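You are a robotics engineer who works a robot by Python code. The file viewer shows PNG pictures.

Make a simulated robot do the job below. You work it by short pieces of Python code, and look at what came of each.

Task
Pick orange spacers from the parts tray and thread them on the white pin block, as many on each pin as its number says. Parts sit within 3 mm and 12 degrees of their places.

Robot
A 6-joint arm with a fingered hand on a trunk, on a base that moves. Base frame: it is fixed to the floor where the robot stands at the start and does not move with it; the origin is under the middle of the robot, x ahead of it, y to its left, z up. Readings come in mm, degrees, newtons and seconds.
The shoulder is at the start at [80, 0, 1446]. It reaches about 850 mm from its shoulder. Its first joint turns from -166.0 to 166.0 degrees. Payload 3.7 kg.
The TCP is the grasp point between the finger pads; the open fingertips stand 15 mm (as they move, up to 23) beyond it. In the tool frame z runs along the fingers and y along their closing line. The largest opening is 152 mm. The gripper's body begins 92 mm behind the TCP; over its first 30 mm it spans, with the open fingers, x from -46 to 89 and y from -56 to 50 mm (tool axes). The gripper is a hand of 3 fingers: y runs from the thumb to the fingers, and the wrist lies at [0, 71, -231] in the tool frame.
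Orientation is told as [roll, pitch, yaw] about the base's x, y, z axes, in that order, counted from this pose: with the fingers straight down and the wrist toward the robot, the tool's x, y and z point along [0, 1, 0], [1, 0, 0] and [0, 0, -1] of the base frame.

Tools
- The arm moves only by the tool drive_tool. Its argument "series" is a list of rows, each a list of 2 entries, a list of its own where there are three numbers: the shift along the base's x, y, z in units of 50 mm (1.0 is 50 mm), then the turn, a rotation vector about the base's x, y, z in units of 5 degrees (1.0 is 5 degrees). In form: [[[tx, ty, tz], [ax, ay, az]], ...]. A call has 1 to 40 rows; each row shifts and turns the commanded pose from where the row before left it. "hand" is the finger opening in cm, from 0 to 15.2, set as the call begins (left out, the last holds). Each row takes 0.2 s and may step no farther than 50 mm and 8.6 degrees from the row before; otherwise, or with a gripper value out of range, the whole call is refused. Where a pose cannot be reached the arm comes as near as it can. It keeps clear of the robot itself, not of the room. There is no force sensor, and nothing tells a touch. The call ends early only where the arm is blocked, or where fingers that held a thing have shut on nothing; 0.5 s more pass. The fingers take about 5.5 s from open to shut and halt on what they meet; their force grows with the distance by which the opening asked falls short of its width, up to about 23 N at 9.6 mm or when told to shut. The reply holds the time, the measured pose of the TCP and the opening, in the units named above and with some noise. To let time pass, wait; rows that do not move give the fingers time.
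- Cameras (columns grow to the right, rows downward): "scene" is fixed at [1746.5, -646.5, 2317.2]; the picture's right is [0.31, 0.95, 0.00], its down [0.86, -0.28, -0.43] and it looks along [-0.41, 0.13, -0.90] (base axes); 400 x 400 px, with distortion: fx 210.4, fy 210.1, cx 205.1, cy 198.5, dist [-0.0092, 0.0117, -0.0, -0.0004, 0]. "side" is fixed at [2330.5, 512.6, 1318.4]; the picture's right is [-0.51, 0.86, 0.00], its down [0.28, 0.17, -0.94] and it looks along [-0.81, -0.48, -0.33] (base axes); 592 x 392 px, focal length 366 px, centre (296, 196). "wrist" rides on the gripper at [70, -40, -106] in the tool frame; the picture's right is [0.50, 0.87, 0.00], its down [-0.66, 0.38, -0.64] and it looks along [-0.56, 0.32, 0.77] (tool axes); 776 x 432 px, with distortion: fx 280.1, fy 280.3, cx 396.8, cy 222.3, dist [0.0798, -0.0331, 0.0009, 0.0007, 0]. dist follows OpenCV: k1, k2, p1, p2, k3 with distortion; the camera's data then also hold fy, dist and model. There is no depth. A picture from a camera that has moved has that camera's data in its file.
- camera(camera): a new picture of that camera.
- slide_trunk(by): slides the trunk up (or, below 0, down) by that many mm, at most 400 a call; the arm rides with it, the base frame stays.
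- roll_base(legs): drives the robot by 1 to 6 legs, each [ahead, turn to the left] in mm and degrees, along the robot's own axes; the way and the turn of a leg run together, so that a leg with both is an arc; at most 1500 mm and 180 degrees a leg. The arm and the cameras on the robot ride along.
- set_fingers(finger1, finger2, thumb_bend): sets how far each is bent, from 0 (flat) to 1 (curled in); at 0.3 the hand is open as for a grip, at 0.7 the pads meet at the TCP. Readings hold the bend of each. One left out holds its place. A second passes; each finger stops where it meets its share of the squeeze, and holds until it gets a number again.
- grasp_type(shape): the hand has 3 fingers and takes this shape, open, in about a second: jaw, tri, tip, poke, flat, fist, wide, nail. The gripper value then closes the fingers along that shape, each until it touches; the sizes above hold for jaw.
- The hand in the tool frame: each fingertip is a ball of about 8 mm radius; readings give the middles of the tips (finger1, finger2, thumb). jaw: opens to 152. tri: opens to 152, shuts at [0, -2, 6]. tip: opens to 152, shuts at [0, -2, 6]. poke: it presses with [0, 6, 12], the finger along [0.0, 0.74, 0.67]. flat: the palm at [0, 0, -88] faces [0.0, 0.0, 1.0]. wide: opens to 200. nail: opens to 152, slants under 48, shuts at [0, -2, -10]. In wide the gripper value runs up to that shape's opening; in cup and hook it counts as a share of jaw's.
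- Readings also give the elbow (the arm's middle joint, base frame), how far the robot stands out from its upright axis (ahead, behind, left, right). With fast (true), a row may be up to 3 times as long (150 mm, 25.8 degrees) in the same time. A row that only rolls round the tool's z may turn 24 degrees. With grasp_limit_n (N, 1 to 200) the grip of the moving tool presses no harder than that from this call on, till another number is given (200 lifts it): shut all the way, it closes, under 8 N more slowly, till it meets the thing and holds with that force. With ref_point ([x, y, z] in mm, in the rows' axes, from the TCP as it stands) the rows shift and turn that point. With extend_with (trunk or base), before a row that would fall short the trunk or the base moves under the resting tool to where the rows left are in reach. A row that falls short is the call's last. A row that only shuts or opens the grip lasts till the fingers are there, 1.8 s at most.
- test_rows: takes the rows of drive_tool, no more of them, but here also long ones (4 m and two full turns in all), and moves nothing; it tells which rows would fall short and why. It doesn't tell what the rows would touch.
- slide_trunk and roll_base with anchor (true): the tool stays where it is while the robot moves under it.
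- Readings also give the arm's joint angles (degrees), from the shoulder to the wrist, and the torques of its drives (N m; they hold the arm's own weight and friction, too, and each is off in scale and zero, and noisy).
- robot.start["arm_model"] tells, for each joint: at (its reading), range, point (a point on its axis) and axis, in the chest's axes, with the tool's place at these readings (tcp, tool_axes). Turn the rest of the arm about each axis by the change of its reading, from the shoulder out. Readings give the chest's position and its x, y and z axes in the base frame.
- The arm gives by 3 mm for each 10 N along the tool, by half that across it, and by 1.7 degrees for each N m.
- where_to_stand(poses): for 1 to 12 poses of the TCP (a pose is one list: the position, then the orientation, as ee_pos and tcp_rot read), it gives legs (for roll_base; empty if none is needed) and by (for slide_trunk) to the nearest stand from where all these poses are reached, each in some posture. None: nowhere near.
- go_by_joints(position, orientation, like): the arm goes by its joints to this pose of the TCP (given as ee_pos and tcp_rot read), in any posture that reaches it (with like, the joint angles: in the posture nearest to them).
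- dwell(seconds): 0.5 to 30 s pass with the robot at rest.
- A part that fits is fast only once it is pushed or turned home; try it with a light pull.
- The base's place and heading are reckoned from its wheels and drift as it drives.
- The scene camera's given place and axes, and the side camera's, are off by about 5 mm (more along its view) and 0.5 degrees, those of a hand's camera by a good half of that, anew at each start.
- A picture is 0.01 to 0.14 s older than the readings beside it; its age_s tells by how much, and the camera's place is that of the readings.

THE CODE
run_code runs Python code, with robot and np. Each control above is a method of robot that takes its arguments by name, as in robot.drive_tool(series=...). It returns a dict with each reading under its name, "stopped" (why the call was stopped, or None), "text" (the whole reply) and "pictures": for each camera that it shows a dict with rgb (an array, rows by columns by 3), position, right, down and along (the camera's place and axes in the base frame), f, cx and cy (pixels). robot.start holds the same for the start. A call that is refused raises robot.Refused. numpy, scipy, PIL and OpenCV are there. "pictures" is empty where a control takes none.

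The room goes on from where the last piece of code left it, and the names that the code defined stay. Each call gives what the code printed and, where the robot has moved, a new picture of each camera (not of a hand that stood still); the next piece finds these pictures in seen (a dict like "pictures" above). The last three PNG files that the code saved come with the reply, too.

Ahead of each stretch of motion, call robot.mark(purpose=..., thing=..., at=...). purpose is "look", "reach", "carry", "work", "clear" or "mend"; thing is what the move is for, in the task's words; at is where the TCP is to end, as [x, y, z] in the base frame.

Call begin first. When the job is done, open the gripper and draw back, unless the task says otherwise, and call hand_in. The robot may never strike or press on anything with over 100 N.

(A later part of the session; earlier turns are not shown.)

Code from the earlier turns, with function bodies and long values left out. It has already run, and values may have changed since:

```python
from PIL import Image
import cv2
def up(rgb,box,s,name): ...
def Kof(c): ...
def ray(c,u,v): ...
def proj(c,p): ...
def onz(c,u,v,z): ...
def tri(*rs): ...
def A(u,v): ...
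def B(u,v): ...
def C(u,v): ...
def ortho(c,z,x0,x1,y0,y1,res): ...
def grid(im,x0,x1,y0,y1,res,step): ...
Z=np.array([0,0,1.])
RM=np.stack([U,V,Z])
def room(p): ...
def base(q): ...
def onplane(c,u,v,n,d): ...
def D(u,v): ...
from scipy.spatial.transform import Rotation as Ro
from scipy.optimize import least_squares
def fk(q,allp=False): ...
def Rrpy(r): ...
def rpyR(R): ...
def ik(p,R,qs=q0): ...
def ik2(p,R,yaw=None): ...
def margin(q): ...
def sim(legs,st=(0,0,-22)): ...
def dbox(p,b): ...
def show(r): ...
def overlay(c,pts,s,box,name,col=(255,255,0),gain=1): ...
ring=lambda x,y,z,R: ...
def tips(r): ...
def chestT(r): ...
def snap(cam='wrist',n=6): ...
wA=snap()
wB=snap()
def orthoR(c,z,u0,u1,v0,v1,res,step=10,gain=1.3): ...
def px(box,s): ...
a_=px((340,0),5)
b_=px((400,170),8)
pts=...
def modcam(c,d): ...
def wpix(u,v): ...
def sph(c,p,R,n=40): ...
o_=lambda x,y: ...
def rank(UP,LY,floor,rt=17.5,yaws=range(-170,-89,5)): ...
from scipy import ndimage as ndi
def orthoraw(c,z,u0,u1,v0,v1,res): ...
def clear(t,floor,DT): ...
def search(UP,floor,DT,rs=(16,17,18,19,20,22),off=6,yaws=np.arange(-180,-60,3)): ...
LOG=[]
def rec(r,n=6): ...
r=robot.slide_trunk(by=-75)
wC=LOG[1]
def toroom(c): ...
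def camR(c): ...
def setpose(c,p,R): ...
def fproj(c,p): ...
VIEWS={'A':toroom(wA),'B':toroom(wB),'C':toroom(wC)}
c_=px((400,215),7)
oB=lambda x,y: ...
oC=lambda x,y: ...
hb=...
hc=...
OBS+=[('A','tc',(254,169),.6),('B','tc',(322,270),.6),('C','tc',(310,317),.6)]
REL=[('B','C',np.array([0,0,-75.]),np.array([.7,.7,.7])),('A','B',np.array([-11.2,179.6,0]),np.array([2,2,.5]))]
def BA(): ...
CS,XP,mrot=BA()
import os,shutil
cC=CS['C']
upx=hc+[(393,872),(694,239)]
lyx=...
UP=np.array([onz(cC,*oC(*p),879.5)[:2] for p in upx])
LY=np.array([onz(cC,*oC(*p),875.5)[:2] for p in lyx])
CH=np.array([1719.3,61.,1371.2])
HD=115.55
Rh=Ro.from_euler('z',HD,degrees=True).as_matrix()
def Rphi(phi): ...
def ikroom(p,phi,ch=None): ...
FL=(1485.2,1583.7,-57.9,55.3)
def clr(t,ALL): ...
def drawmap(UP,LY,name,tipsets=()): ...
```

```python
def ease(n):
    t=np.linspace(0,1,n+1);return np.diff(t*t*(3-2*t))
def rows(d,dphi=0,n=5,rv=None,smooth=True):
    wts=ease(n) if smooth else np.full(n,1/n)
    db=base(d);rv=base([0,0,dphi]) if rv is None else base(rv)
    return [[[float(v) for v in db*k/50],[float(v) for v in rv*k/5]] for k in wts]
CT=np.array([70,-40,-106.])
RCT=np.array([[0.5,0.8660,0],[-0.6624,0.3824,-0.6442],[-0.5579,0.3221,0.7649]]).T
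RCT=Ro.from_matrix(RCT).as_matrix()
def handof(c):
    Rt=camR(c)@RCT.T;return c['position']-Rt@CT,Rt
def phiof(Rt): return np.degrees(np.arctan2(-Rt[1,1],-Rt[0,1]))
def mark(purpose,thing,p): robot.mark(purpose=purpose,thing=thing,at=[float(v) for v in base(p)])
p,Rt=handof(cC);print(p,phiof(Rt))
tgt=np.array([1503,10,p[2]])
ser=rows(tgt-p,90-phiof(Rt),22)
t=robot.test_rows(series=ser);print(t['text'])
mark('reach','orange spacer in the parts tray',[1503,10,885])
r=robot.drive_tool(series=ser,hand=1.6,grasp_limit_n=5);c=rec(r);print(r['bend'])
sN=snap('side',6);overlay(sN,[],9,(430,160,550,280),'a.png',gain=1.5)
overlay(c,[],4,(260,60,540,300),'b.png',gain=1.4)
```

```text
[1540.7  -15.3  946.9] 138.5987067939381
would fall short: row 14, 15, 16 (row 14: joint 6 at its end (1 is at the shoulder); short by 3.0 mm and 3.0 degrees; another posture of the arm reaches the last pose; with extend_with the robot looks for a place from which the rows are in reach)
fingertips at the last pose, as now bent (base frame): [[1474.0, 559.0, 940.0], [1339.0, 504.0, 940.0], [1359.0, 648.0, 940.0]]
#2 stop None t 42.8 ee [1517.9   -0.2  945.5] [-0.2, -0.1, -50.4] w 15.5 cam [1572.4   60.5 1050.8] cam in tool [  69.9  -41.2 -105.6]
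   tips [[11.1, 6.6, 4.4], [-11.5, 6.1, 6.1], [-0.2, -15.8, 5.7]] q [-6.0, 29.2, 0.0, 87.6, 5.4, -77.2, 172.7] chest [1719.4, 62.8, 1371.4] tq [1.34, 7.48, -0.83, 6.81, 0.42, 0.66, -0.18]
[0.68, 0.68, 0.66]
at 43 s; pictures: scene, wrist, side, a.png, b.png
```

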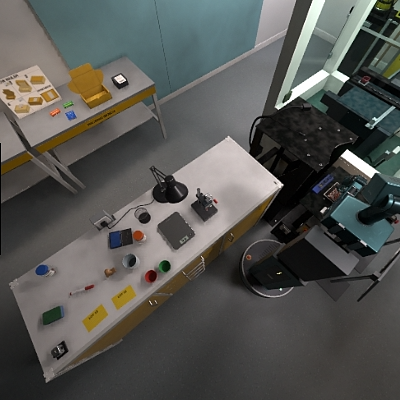

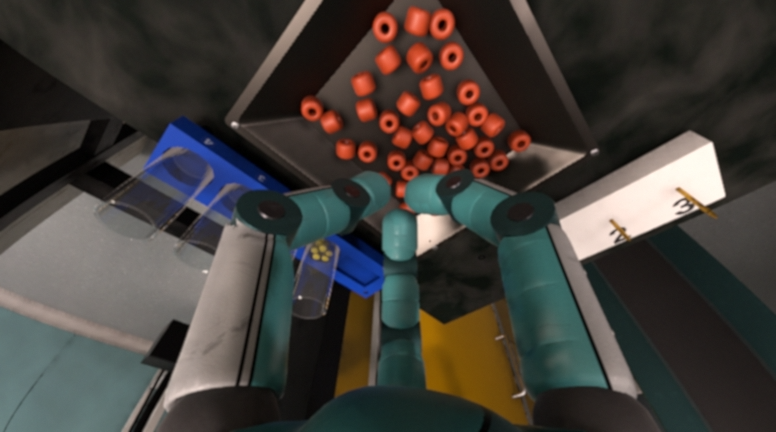

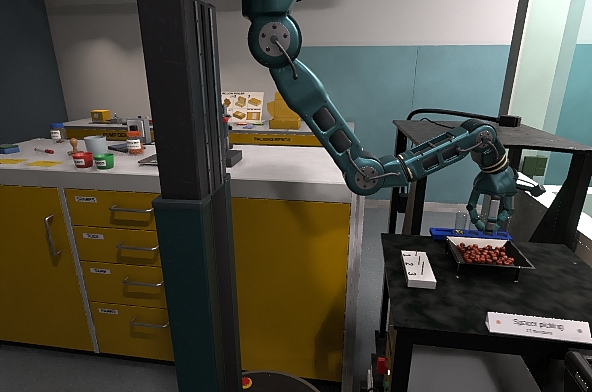

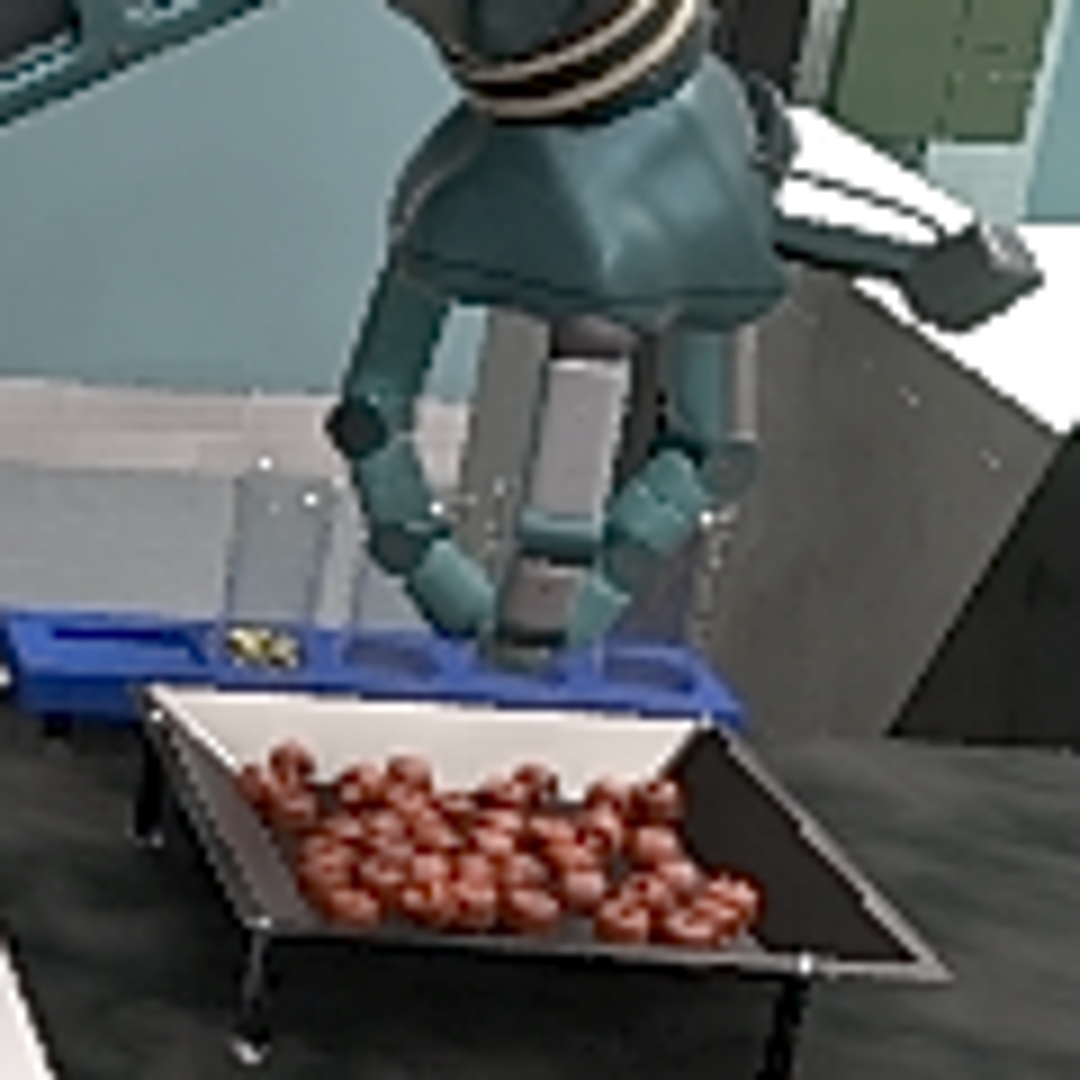

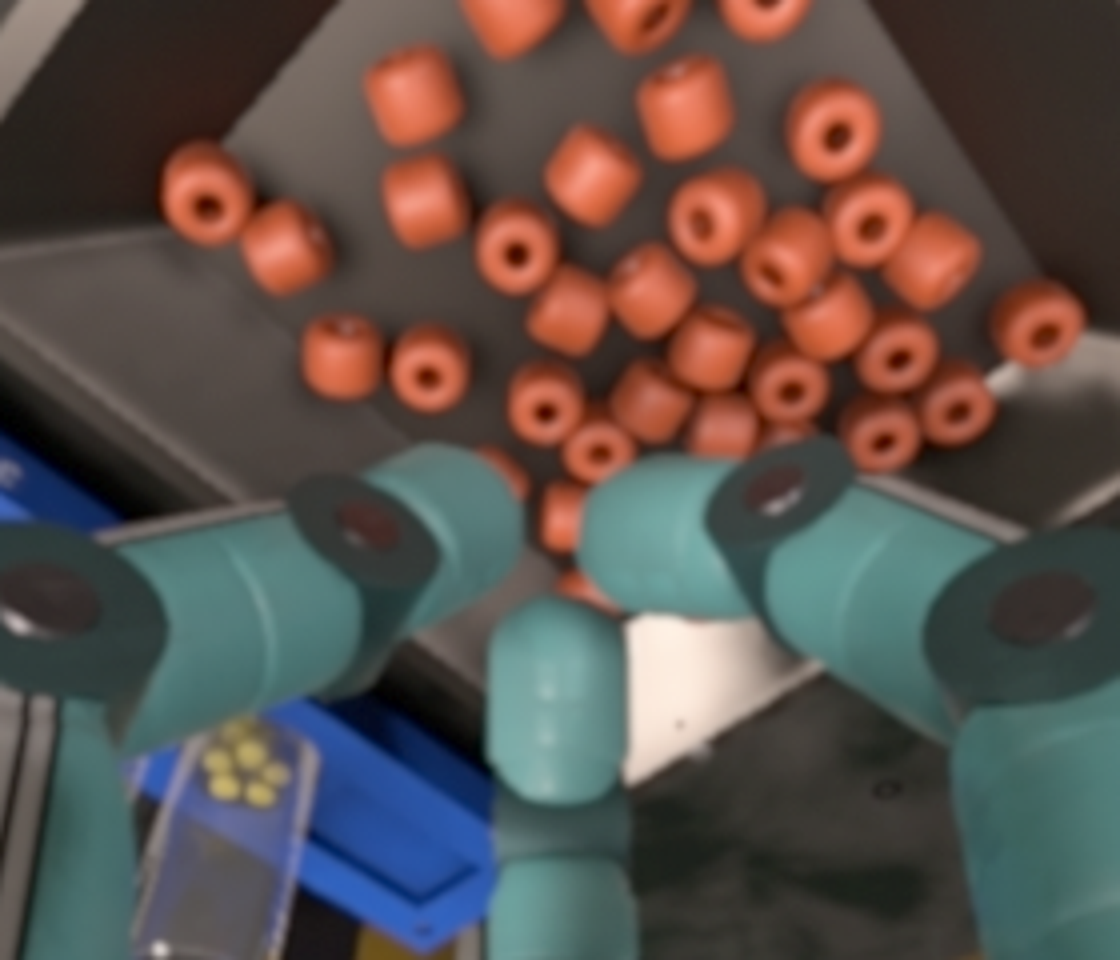

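```python
def phiof(Rt):
    v=Rt@np.array([.866,.5,0]);return np.degrees(np.arctan2(v[1],v[0]))
def pnp(c,X,Y,sg=.4,verbose=True):
    Rm=Ro.from_rotvec(np.radians(mrot)).as_matrix()
    g=lambda d:setpose(c,c['position']+d[:3],Ro.from_rotvec(np.radians(d[3:])).as_matrix()@camR(c)@Rm)
    s=least_squares(lambda d:np.r_[(fproj(g(d),X)-Y).ravel()/sg,d/np.array([1.5,1.5,1,.12,.12,.15])],np.zeros(6),loss='soft_l1')
    if verbose:
        with np.printoptions(precision=2): print('pnp',s.x,'rms px',round(float(np.sqrt(np.mean(s.fun[:-6]**2))*sg),2))
    return g(s.x)
wD=toroom(LOG[2]);VIEWS['D']=wD
def orthoQ(c,z,u0,u1,v0,v1,res,**k):
    b=dict(c)
    for n in ['position','right','down','along']: b[n]=RM.T@c[n]
    return orthoR(b,z,u0,u1,v0,v1,res,**k)
Image.fromarray(orthoQ(wD,880,1440,1630,-100,90,1/6,gain=1.6)).save('a.png')
overlay(wD,list(XP.values()),6,(550,120,740,270),'b.png')
```

```text
at 43 s; pictures: a.png, b.png
```

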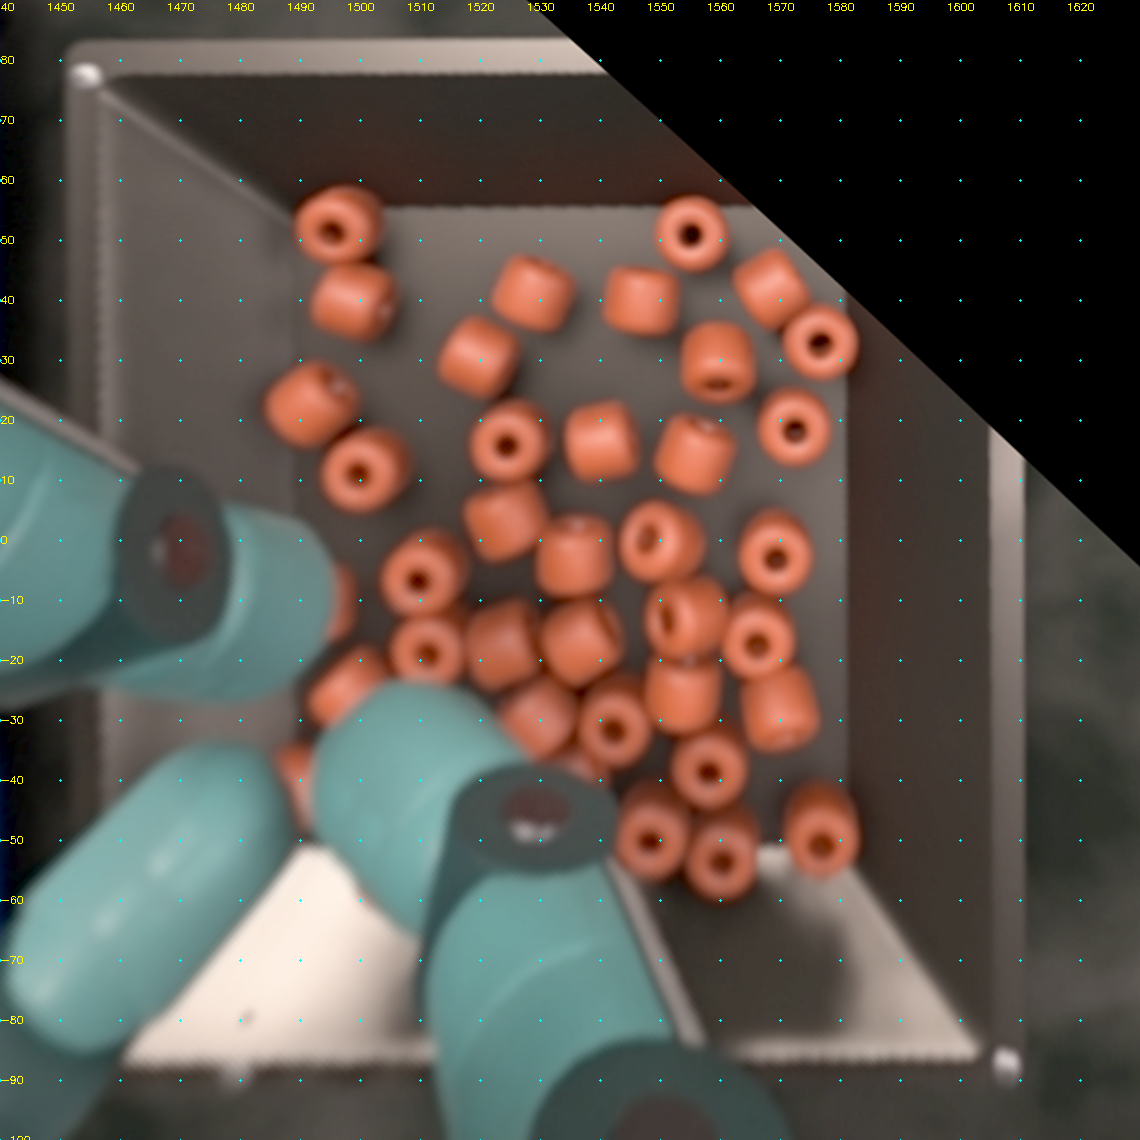

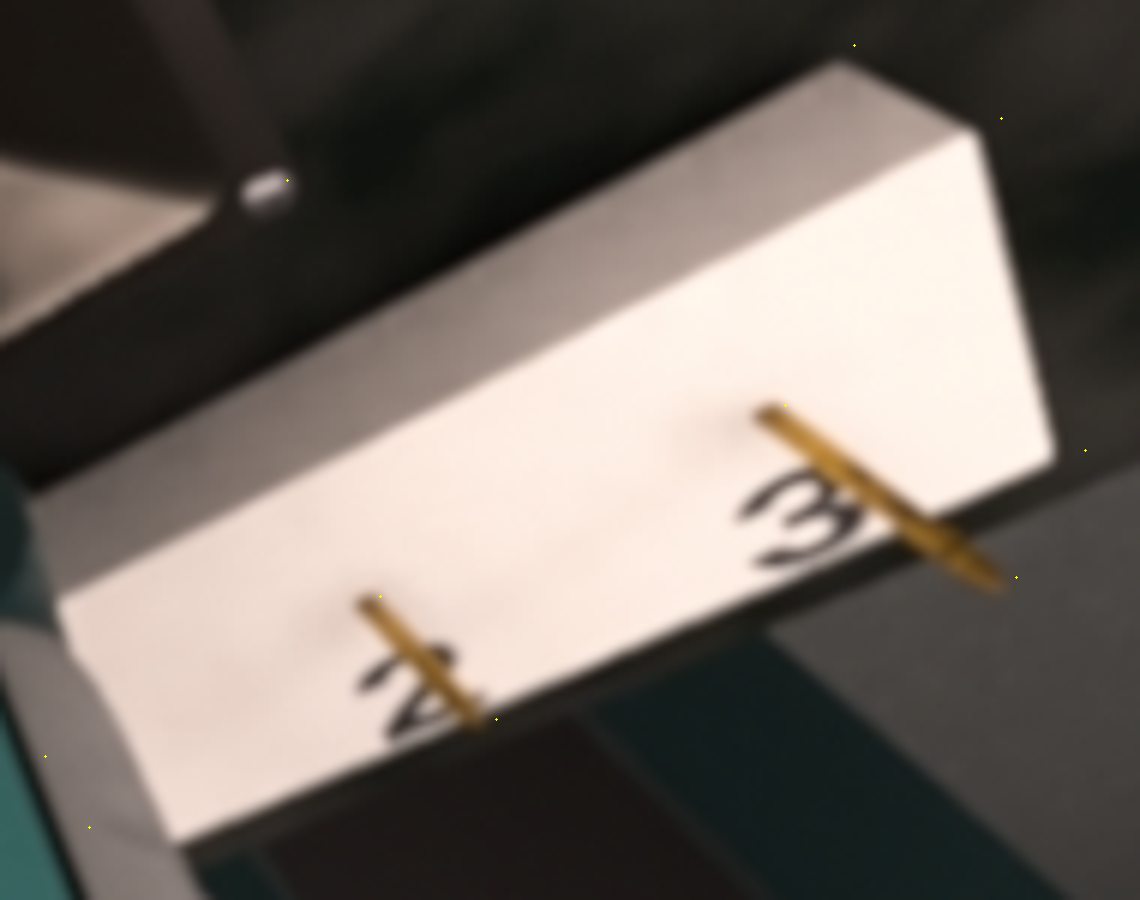

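```python
oD=lambda x,y:fproj(VIEWS['D'],[1440+x/6,90-y/6,880])[0]
hd=[(332,231),(359,474),(507,445),(820,342),(795,430),(776,558),(758,644),(418,581),(428,654),(614,729),(708,772),(650,842),(722,862),(821,845)]
for i,p in enumerate(hd): OBS.append(('D','s%d'%i,oD(*p),.35))
OBS+=[('D','screw',oD(1006,1062),.5),('D','screw2',oD(236,1072),.5)]
d_=px((550,120),6)
for k,p in {'b4':(838,58),'c4':(978,131),'c3':(1057,459),'p2':(368,602),'p3':(769,412),'t2':(478,722),'t3':(996,584)}.items(): OBS.append(('D',k,d_(*p),.3))
CS,XP,mrot=BA()
for k in ['b1','b4','c1','c2','c3','c4','p1','p2','p3','t1','t2','t3','screw']: print(k,XP[k])
print([round(XP['s%d'%i][2],1) for i in range(15)])
from skimage import measure
```

```text
mount [ 0.03 -0.06 -0.01] 
 [[-0.76  0.37 -0.04 -0.03  0.05 -0.19]
 [-0.48 -0.68 -0.66 -0.09  0.06  0.06]
 [ 0.4   0.39  0.07  0.12 -0.1  -0.01]
 [ 0.85 -0.09  0.62  0.01 -0.01  0.11]] rms 0.6432595737281837
b1 [1528.7 -144.9  846.6]
b4 [1669.6 -142.   848.2]
c1 [1528.8 -144.1  866.6]
c2 [1528.8 -204.9  868.1]
c3 [1671.1 -204.2  866.6]
c4 [1670.2 -142.8  867.6]
p1 [1554.5 -170.5  867.9]
p2 [1599.9 -170.5  867.6]
p3 [1645.4 -170.9  867.1]
t1 [1554.5 -171.   881.8]
t2 [1600.  -170.9  891.1]
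t3 [1645.3 -171.   900.7]
screw [1607.5  -81.2  887.1]
[np.float64(885.5), np.float64(882.4), np.float64(881.8), np.float64(882.8), np.float64(883.1), np.float64(881.8), np.float64(881.0), np.float64(881.9), np.float64(881.6), np.float64(880.7), np.float64(881.5), np.float64(880.6), np.float64(881.1), np.float64(881.1), np.float64(879.9)]
Traceback (most recent call last):
  File "code30", line 11, in <module>
    from skimage import measure
ModuleNotFoundError: No module named 'skimage'
at 43 s; pictures: none, as the robot has not moved
```

```python
def toolcam(c,d=np.zeros(3)): return setpose(c,CT+d,RCT)
def teal(c): f=c['rgbf'];return (f[...,1]+f[...,2])/2-f[...,0]
def edgepts(img,cen,angs,r0,r1):
    out=[]
    for a in np.radians(angs):
        rr=np.arange(r0,r1,.1);u=cen[0]+rr*np.cos(a);v=cen[1]+rr*np.sin(a)
        pr=np.stack([ndi.map_coordinates(img[...,k],[v,u],order=1) for k in range(3)],1)
        tl=(pr[:,1]+pr[:,2])/2-pr[:,0]
        k=np.argmax(tl<6)
        if k==0: continue
        g=np.linalg.norm(ndi.gaussian_filter1d(pr,6,axis=0,order=1),axis=1);lo=max(k-15,0);j=lo+np.argmax(g[lo:k+15])
        out.append((u[j],v[j]))
    return np.array(out)
SIL=[(wC,2,edgepts(wC['rgbf'],(212,120),np.arange(-145,40,8),14,45)),(wC,0,edgepts(wC['rgbf'],(590,118),np.arange(140,325,8),14,45)),(wC,1,edgepts(wC['rgbf'],(400,304),np.arange(170,371,10),5,25)),
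(wD,2,edgepts(wD['rgbf'],(372,191),np.arange(-135,66,8),8,35)),(wD,0,edgepts(wD['rgbf'],(426,194),np.arange(80,291,8),8,35)),(wD,1,edgepts(wD['rgbf'],(399,228),np.r_[np.arange(150,275,8),np.arange(325,390,8)],8,30))]
ims=[]
for c,box in ((wC,(150,70,660,340)),(wD,(315,160,485,250))):
    s=1200/(box[2]-box[0]);im=np.array(Image.fromarray(c['rgb']).crop(box).resize((1200,int(s*(box[3]-box[1]))),Image.BICUBIC))
    for cc,i,E in SIL:
        if cc is c:
            for u,v in E: cv2.circle(im,(int((u+.5-box[0])*s),int((v+.5-box[1])*s)),1,(255,255,0),-1)
    ims.append(im)
Image.fromarray(np.vstack(ims)).save('a.png')
FD=np.array([[.866,.5,0],[-.866,.5,0],[0,-1,0]])
def sdf_link(P_,tip,ax,a,b,e):
    q=P_-tip;t=q@ax;rad=np.linalg.norm(q-t[...,None]*ax,axis=-1)
    d1=rad-(a-b);d2=t-(e-b)
    return np.hypot(np.maximum(d1,0),np.maximum(d2,0))+np.minimum(np.maximum(d1,d2),0)-b
RAYS=[np.array([ray(toolcam(c),*p)[1] for p in E]) for c,i,E in SIL]
def fres(x):
    res=[x[:3]/3,[(x[6]+8)/5,(x[7]-45)/4],x[8:20]/.6,x[20:]/.25]
    Rm=Ro.from_rotvec(np.radians(x[20:])).as_matrix()
    for k,((c,i,E),rs) in enumerate(zip(SIL,RAYS)):
        t=np.array(c['r']['fingertips'][i]);tip=FD[i]*(t@FD[i]+x[8+2*k])+Z*(t[2]+x[9+2*k]);th_=np.radians(x[6] if c is wC else x[7])
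        ax=-FD[i]*np.sin(th_)+Z*np.cos(th_);o=CT+x[:3];L=np.linalg.norm(tip-o)
        P_=o+(rs@Rm.T)[:,None]*(L+np.arange(-14,14,.2))[None,:,None]
        res.append(sdf_link(P_,tip,ax,*x[3:6]).min(1)/.25)
    return np.concatenate(res)
s=least_squares(fres,np.r_[0,0,0,8.5,5,8.5,-8,45,np.zeros(15)],loss='soft_l1')
with np.printoptions(precision=2): print(s.x,np.sqrt(np.mean(s.fun**2)),np.sqrt(np.diag(np.linalg.inv(s.jac.T@s.jac))))
fit=s.x
```

```text
[ 1.46 -2.15 -1.01  9.43  8.43  7.81 -8.39 46.9   0.22  0.06 -0.18 -0.45
 -0.57  0.16 -0.53 -0.21 -0.2   0.69  0.85 -0.06  0.02 -0.07  0.28] 0.9315346841501632 [0.58 0.52 0.88 0.07 0.57 0.75 1.8  2.75 0.43 0.46 0.44 0.55 0.73 0.52
 0.51 0.39 0.49 0.43 0.6  0.54 0.22 0.23 0.08]
at 43 s; pictures: a.png
```

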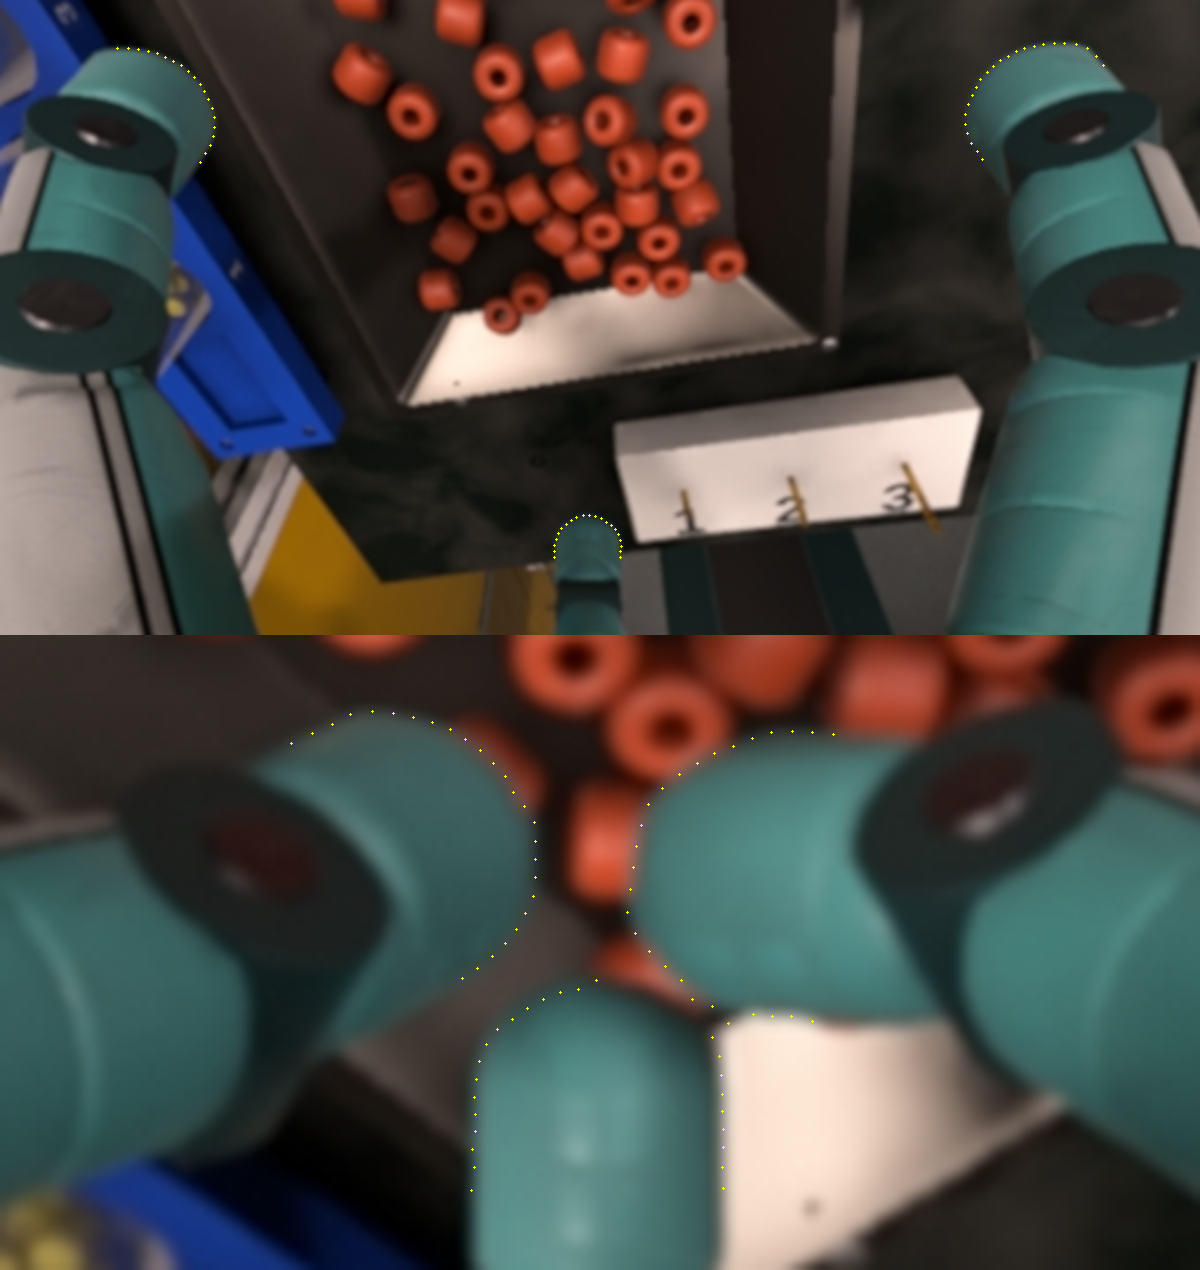

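```python
CT=np.array([70,-40,-106.])+fit[:3];RCT=Ro.from_rotvec(np.radians(fit[20:])).as_matrix()@RCT
cB,cC,cD=CS['B'],CS['C'],CS['D']
print('tube top',tri(ray(cB,150,70),ray(cC,48,122),ray(cD,126,220)))
print('tube foot',tri(ray(cB,193,52),ray(cC,132,85),ray(cD,188,165)))
ims=[]
for c,box in ((cB,(100,0,300,130)),(cC,(0,40,200,170)),(cD,(80,115,280,245))):
    ims.append(np.array(Image.fromarray(np.clip(255*(c['rgb']/255.)**.6,0,255).astype(np.uint8)).crop(box).resize((600,390),Image.BICUBIC)))
Image.fromarray(np.vstack(ims)).save('a.png')
# knuckle centres in the tool frame (side caps lie about 11 mm off the finger's plane)
tc=toolcam(wD)
n=np.array([.5,-.866,0]);print(onplane(tc,520,212,n,11.5),onplane(tc,454,182,n,10))
n=np.array([1.,0,0]);print(onplane(tc,271,210,n,11.5),onplane(tc,352,191,n,10))
p,Rt=handof(cD);print(p,phiof(Rt),Rt[:,2]*57.3)
UP=np.array([onz(cC,*oC(*p),880.3)[:2] for p in upx]);LY=np.array([onz(cC,*oC(*p),876.3)[:2] for p in lyx]);print(UP[[1,2,7,8]])
```

```text
tube top (array([1448.7,   59.7,  973.8]), [15.122361848246365, 8.949873995245543, 18.543450847809684])
tube foot (array([1453. ,   60.2,  941.1]), [15.53121950220001, 7.967379876047528, 18.642077905435695])
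[ 45.5  13.  -43.3] [ 31.3   6.5 -12.6]
[ 11.5 -48.7 -43.8] [ 10.  -27.1 -16.2]
[1518.    -1.6  944.5] -12.172352583231811 [ -0.1  -0.  -57.3]
[[1500.7   10.7]
 [1525.4   15.7]
 [1510.6   -6.9]
 [1512.   -19.2]]
at 43 s; pictures: a.png
```

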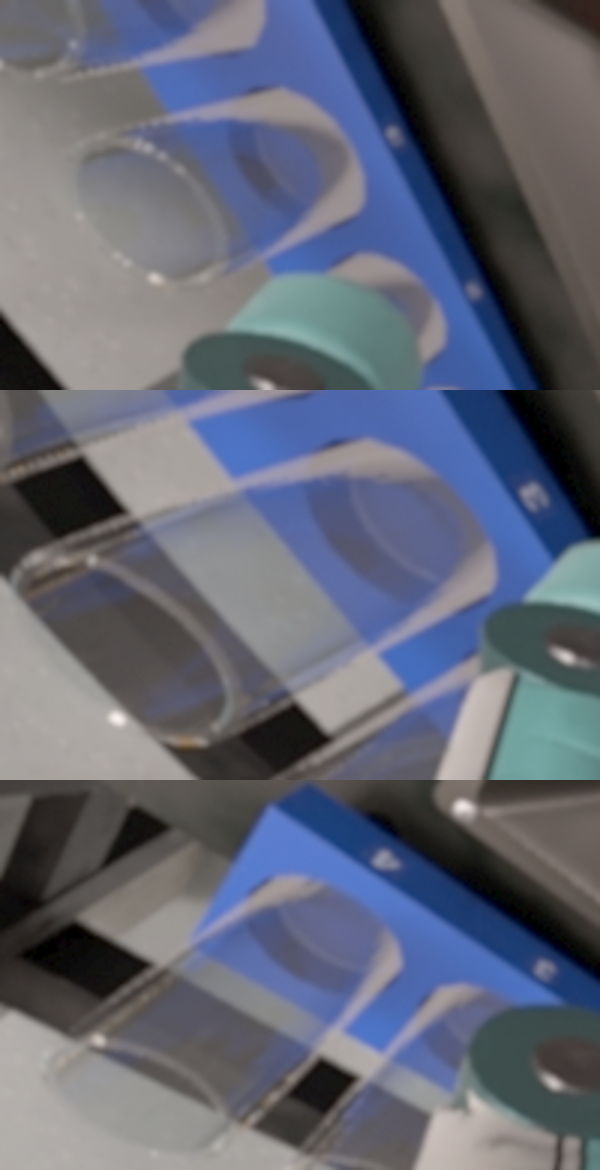

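```python
tt=tri(ray(cB,150.5,70),ray(cC,42,127));print('tube top',tt)
def drive(ser,**k):
    t=robot.test_rows(series=ser)
    if 'would fall short' in t['text']: raise RuntimeError(t['text'])
    r=robot.drive_tool(series=ser,**k);return r,toroom(rec(r))
assert tt[0][0]<1420 and tt[0][2]<935
p0,Rt=handof(cD)
r=robot.slide_trunk(by=-25);wE=toroom(rec(r))
r,wF=drive(rows(np.array([1501.8,11.3,912])-(p0-[0,0,25]),88-phiof(Rt),18),hand=1.9)
print(r['bend']);print(handof(wF)[0],phiof(handof(wF)[1]))
Image.fromarray(orthoQ(wF,880,1440,1630,-100,90,1/6,gain=1.6)).save('a.png')
```

```text
tube top (array([1404.2,   46.7,  936.1]), [0.2828615743952719, 0.28286157439534637])
Traceback (most recent call last):
  File "code33", line 7, in <module>
    assert tt[0][0]<1420 and tt[0][2]<935
           ^^^^^^^^^^^^^^^^^^^^^^^^^^^^^^
AssertionError
at 43 s; pictures: none, as the robot has not moved
```

```python
p0,Rt=handof(cD)
r=robot.slide_trunk(by=-25);wE=toroom(rec(r))
r,wF=drive(rows(np.array([1501.8,11.3,912])-(p0-[0,0,25]),88-phiof(Rt),18),hand=1.9)
print(r['bend']);print(handof(wF)[0],phiof(handof(wF)[1]))
Image.fromarray(orthoQ(wF,880,1440,1630,-100,90,1/6,gain=1.6)).save('a.png')
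```

```text
#3 stop None t 43.6 ee [1517.5   -1.3  921.8] [-0.2, -0.1, -50.4] w 14.7 cam [1572.6   58.8 1026.4] cam in tool [  70.3  -40.4 -104.9]
   tips [[14.2, 8.3, 5.9], [-13.9, 7.9, 6.7], [-0.2, -17.0, 6.9]] q [-5.9, 29.1, 0.0, 88.0, 5.5, -77.5, 172.6] chest [1718.3, 61.5, 1345.8] tq [1.21, 8.14, -0.91, 6.25, 0.34, 0.71, -0.12]
#4 stop None t 47.6 ee [1501.1   11.7  913.7] [0.2, -0.2, 49.8] w 18.8 cam [1434.3   57.  1019.9] cam in tool [  71.5  -37.6 -106.1]
   tips [[14.4, 9.0, 6.4], [-15.1, 8.9, 6.0], [0.4, -18.0, 5.3]] q [-1.5, 52.1, 0.0, 41.2, 38.2, -106.9, 74.2] chest [1718.6, 61.3, 1346.2] tq [1.01, 10.65, -0.9, 5.51, 0.73, 0.12, -0.1]
[0.65, 0.65, 0.65]
[1504.9   14.1  912.6] 88.0223417418808
at 48 s; pictures: scene, wrist, side, a.png
```

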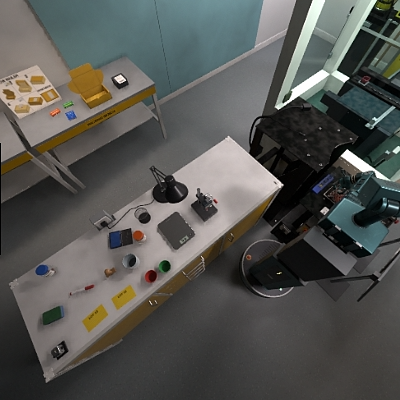

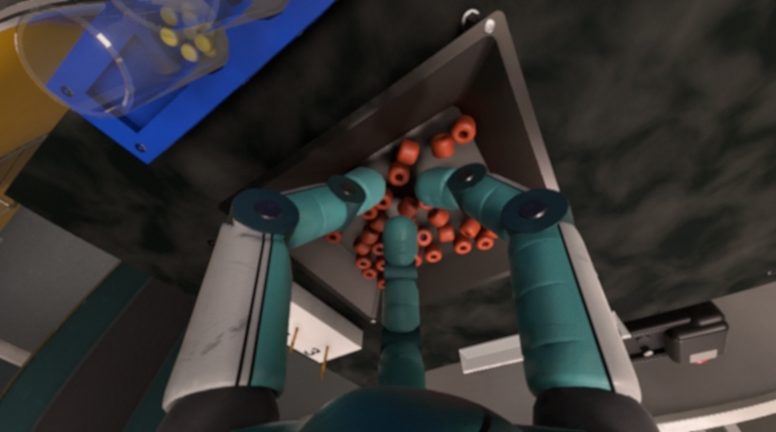

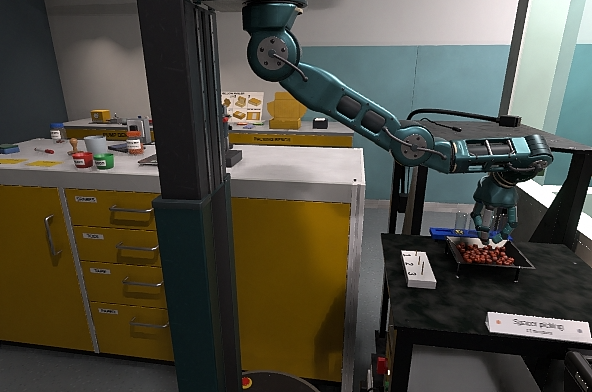

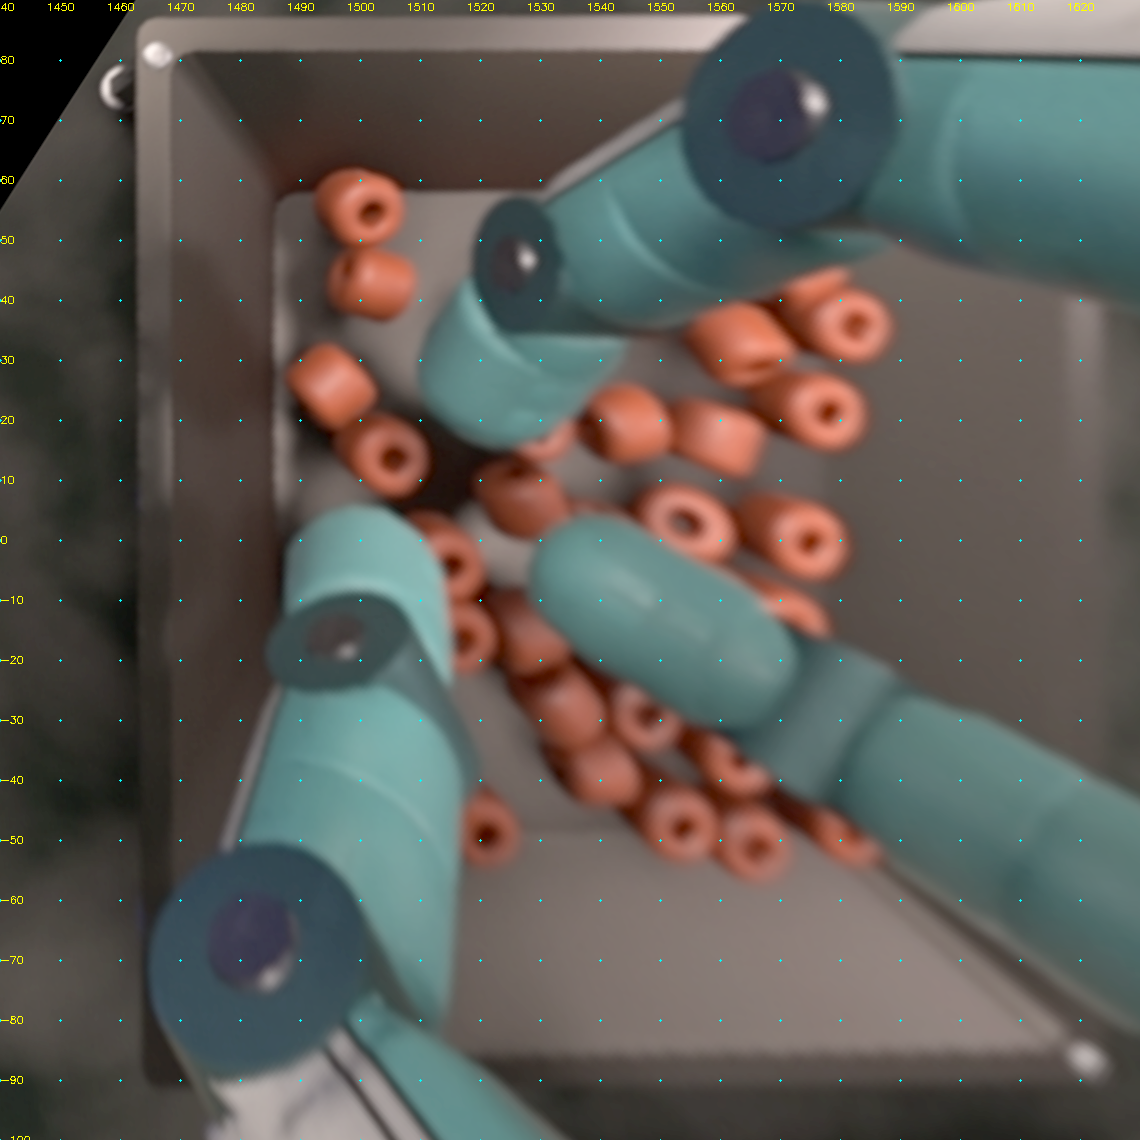

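```python
RCT0=Ro.from_rotvec(np.radians(fit[20:])).as_matrix().T@RCT
def fixm(c):
    if c.get('fixed'): return c
    k=dict(c);k['position']=c['position']+camR(c)@RCT0.T@(CT-np.array([70.3,-40.5,-105.7]));k['fixed']=True;return k
oF=lambda x,y:fproj(wF,[1440+x/6,90-y/6,880])[0]
for k,p in {'s0':(372,210),'s1':(394,457),'s3':(855,324),'s4':(829,411),'s5':(808,540),'s7':(451,563),'s8':(462,638),'s9':(648,713),'s11':(684,826),'s12':(757,847),'s14':(487,833),'screw':(1085,1058)}.items(): OBS.append(('F',k,oF(*p),.35))
OBS+=[('F','screw3',oF(157,54),.4),('D','screw3',oD(87,75),.4)]
VIEWS['F']=wF
for v in VIEWS: VIEWS[v]=fixm(VIEWS[v])
CS,XP,mrot=BA()
for k in XP: print(k,XP[k])
for v in CS: p,Rt=handof(CS[v]);print(v,p,room(CS[v]['r']['ee_pos']) if 'r' in CS[v] else '',phiof(Rt),Rt[:,2]*57.3)
```

```text
mount [0.11 0.03 0.2 ] 
 [[-0.81  0.66  0.02 -0.02  0.05 -0.18]
 [-0.24 -0.53 -0.57 -0.1   0.06  0.07]
 [ 0.87  0.75  0.12  0.07 -0.12 -0.01]
 [ 0.39  0.4   0.46  0.02 -0.01  0.1 ]
 [-0.2  -1.37 -0.04  0.03  0.02 -0.03]] rms 0.6365466487864959
b1 [1529.3 -142.4  848.1]
b4 [1669.8 -139.4  850.5]
c1 [1529.2 -141.6  868.1]
c2 [1529.1 -202.3  869.5]
c3 [1671.3 -201.7  868.7]
c4 [1670.4 -140.4  869.7]
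fl_nl [1486.3  -57.3  867.7]
p1 [1554.9 -167.9  869.5]
p2 [1600.2 -168.   869.4]
p3 [1645.6 -168.5  869.1]
s0 [1498.3   54.1  884.2]
s1 [1502.    13.8  883.4]
s10 [1559.7  -35.9  882.5]
s11 [1549.9  -47.4  882.5]
s12 [1561.9  -50.8  882.6]
s13 [1578.5  -48.   882.4]
s14 [1517.2  -47.9  882.9]
s2 [1526.3   18.3  882.3]
s3 [1578.3   35.4  882.8]
s4 [1574.1   20.9  882.7]
s5 [1570.9   -0.5  882.3]
s6 [1567.9  -14.9  882. ]
s7 [1511.7   -4.   882.8]
s8 [1513.2  -16.   883.1]
s9 [1544.   -28.7  882.7]
screw [1608.   -79.4  888.2]
screw2 [1485.8  -77.6  891.3]
screw3 [1462.    78.9  889.9]
t1 [1554.9 -168.5  883.3]
t2 [1600.2 -168.4  892.9]
t3 [1645.4 -168.6  902.6]
tc [1379.1 -241.3  845.4]
A [1554.  -198.5 1022.8]  18.446929417522874 [  0.2   0.2 -57.3]
B [1541.9  -19.4 1022.6] [1540.3  -21.3 1023.3] 18.784562059144715 [  0.3   0.2 -57.3]
C [1541.7  -15.5  946.9] [1541.1  -17.3  946.3] 18.745860691994054 [  0.3   0.3 -57.3]
D [1518.4    0.7  945.5] [1517.9   -0.2  945.5] -12.285662405962151 [  0.1  -0.1 -57.3]
F [1502.5   13.2  913.7] [1501.1   11.7  913.7] 87.86432876445252 [ -0.1   0.5 -57.3]
at 48 s; pictures: none, as the robot has not moved
```

```python
ZT=882.7;ZF=872.6
ser=rows([0,.4,-16.7],n=5)+rows([0,0,-5],n=7,smooth=False)
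r,wG=drive(ser,hand=1.6)
def look(c,name='a.png',box=(300,110,500,290),s=6,pts=[],gain=1.5): overlay(c,pts,s,box,name,gain=gain)
look(wG)
Image.fromarray(orthoQ(fixm(wG),ZT,1440,1630,-100,90,1/6,gain=1.6)).save('b.png')
```

```text
#5 stop None t 50.4 ee [1501.6   13.   891.7] [0.3, -0.2, 49.7] w 16.1 cam [1433.8   56.5  997.9] cam in tool [  70.6  -39.5 -106. ]
   tips [[14.6, 7.8, 6.3], [-14.2, 7.7, 5.9], [-0.9, -16.9, 6.3]] q [-1.4, 53.4, 0.0, 33.8, 37.2, -102.1, 70.3] chest [1718.5, 61.2, 1346.2] tq [1.52, 10.88, -0.83, 5.6, 0.71, 0.05, -0.17]
at 50 s; pictures: scene, wrist, side, a.png, b.png
```

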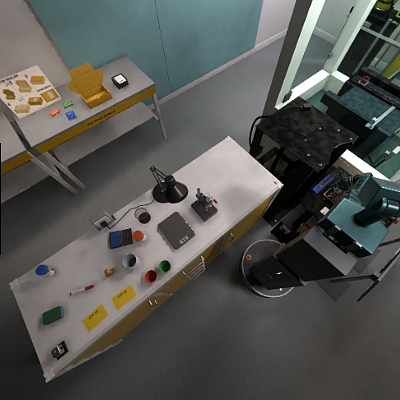

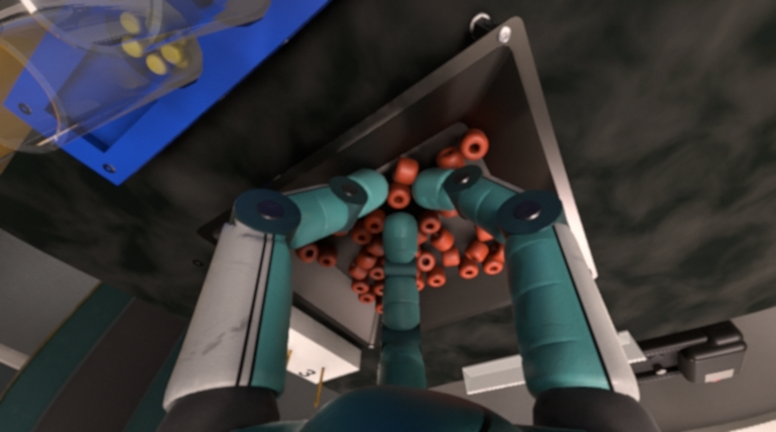

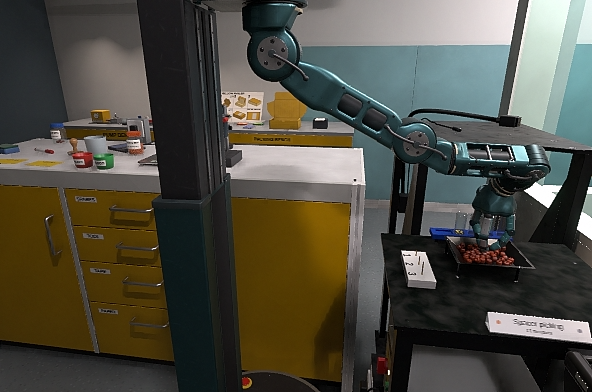

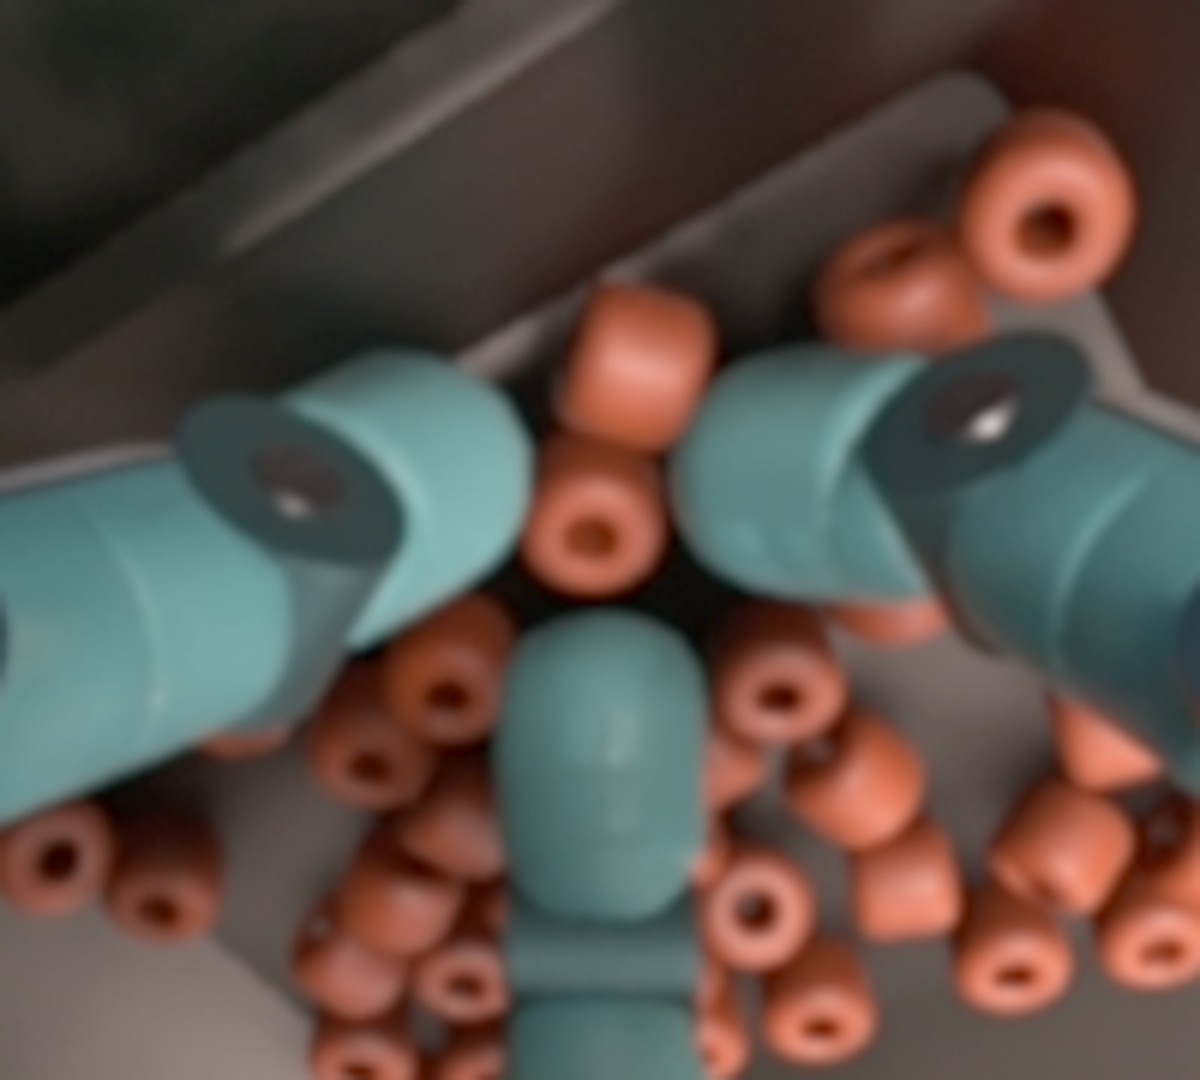

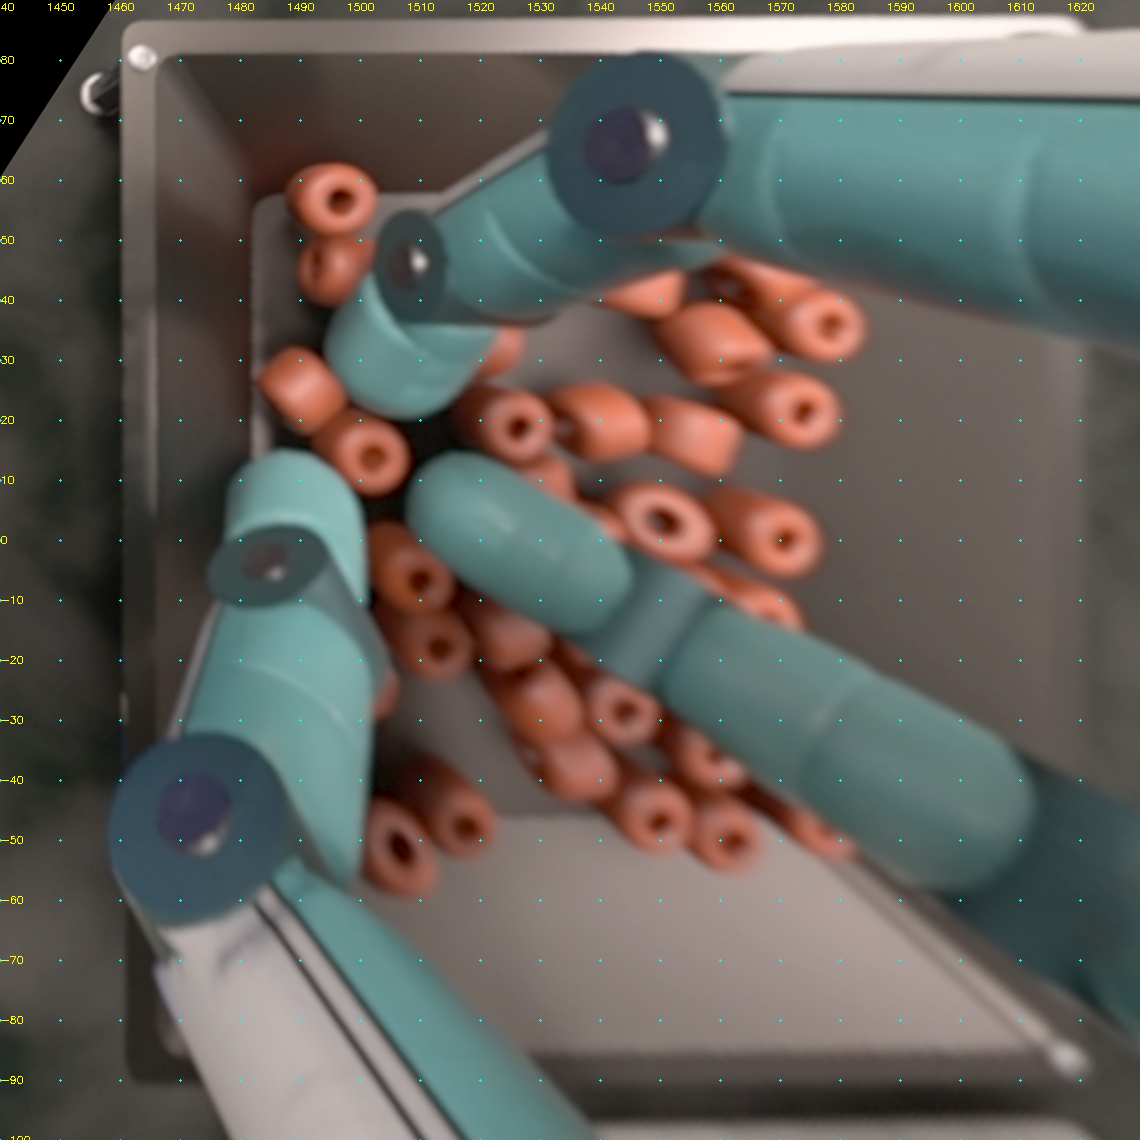

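```python
def locate(c,d,z=None):
    c=fixm(c);z=ZT if z is None else z
    Y=np.array([fproj(c,[1440+x/6,90-y/6,z])[0] for x,y in d.values()]);X=np.array([XP[k] for k in d])
    c=pnp(c,X,Y);p,Rt=handof(c);print('hand',p,round(phiof(Rt),1),Rt[:,2]*57.3);return c
cG=locate(wG,{'s3':(831,324),'s4':(804,412),'s5':(786,538),'s9':(625,712),'s11':(660,820),'s12':(734,841),'s14':(467,827),'screw':(1067,1057),'screw3':(142,57)})
tg=onz(cG,*fproj(fixm(wG),[1440+373/6,90-457/6,ZT])[0],ZT);print('spacer',tg)
p,Rt=handof(cG)
d=np.array([0,0,887.8-p[2]]);print(d)
r,wH=drive(rows(d,n=6,smooth=False))
look(wH,'b.png')
ZR=[[[0,0,0],[0,0,0]]]
r,wI=drive(ZR*3,hand=0,grasp_limit_n=6)
look(wI)
```

```text
pnp [ 0.23 -0.44  0.18 -0.01  0.03 -0.07] rms px 0.24
hand [1502.5   13.7  891.9] 87.8 [ -0.    0.5 -57.3]
spacer [1502.1   13.5  882.7]
[ 0.   0.  -4.1]
#6 stop None t 52.0 ee [1502.8   13.5  890.4] [0.3, -0.2, 49.7] w 14.9 cam [1435.2   56.3  995.3] cam in tool [  69.8  -39.6 -104.7]
   tips [[14.6, 7.8, 6.3], [-14.2, 7.7, 5.9], [0.0, -15.7, 5.4]] q [-1.4, 54.0, 0.0, 32.0, 37.1, -101.1, 69.5] chest [1719.5, 61.0, 1345.9] tq [1.22, 9.45, -0.88, 4.96, 0.57, 0.17, -0.15]
#7 stop None t 53.1 ee [1502.4   14.   890. ] [0.3, -0.1, 49.8] w 8.8 cam [1434.9   56.7  995. ] cam in tool [  69.8  -39.6 -104.7]
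   tips [[10.8, 6.3, 5.5], [-11.3, 5.7, 6.6], [0.5, -11.7, 6.5]] q [-1.4, 54.0, 0.0, 32.0, 37.1, -101.0, 69.4] chest [1719.1, 61.3, 1345.8] tq [1.4, 9.49, -0.89, 4.45, 0.53, 0.06, -0.13]
at 53 s; pictures: scene, wrist, side, b.png, a.png
```

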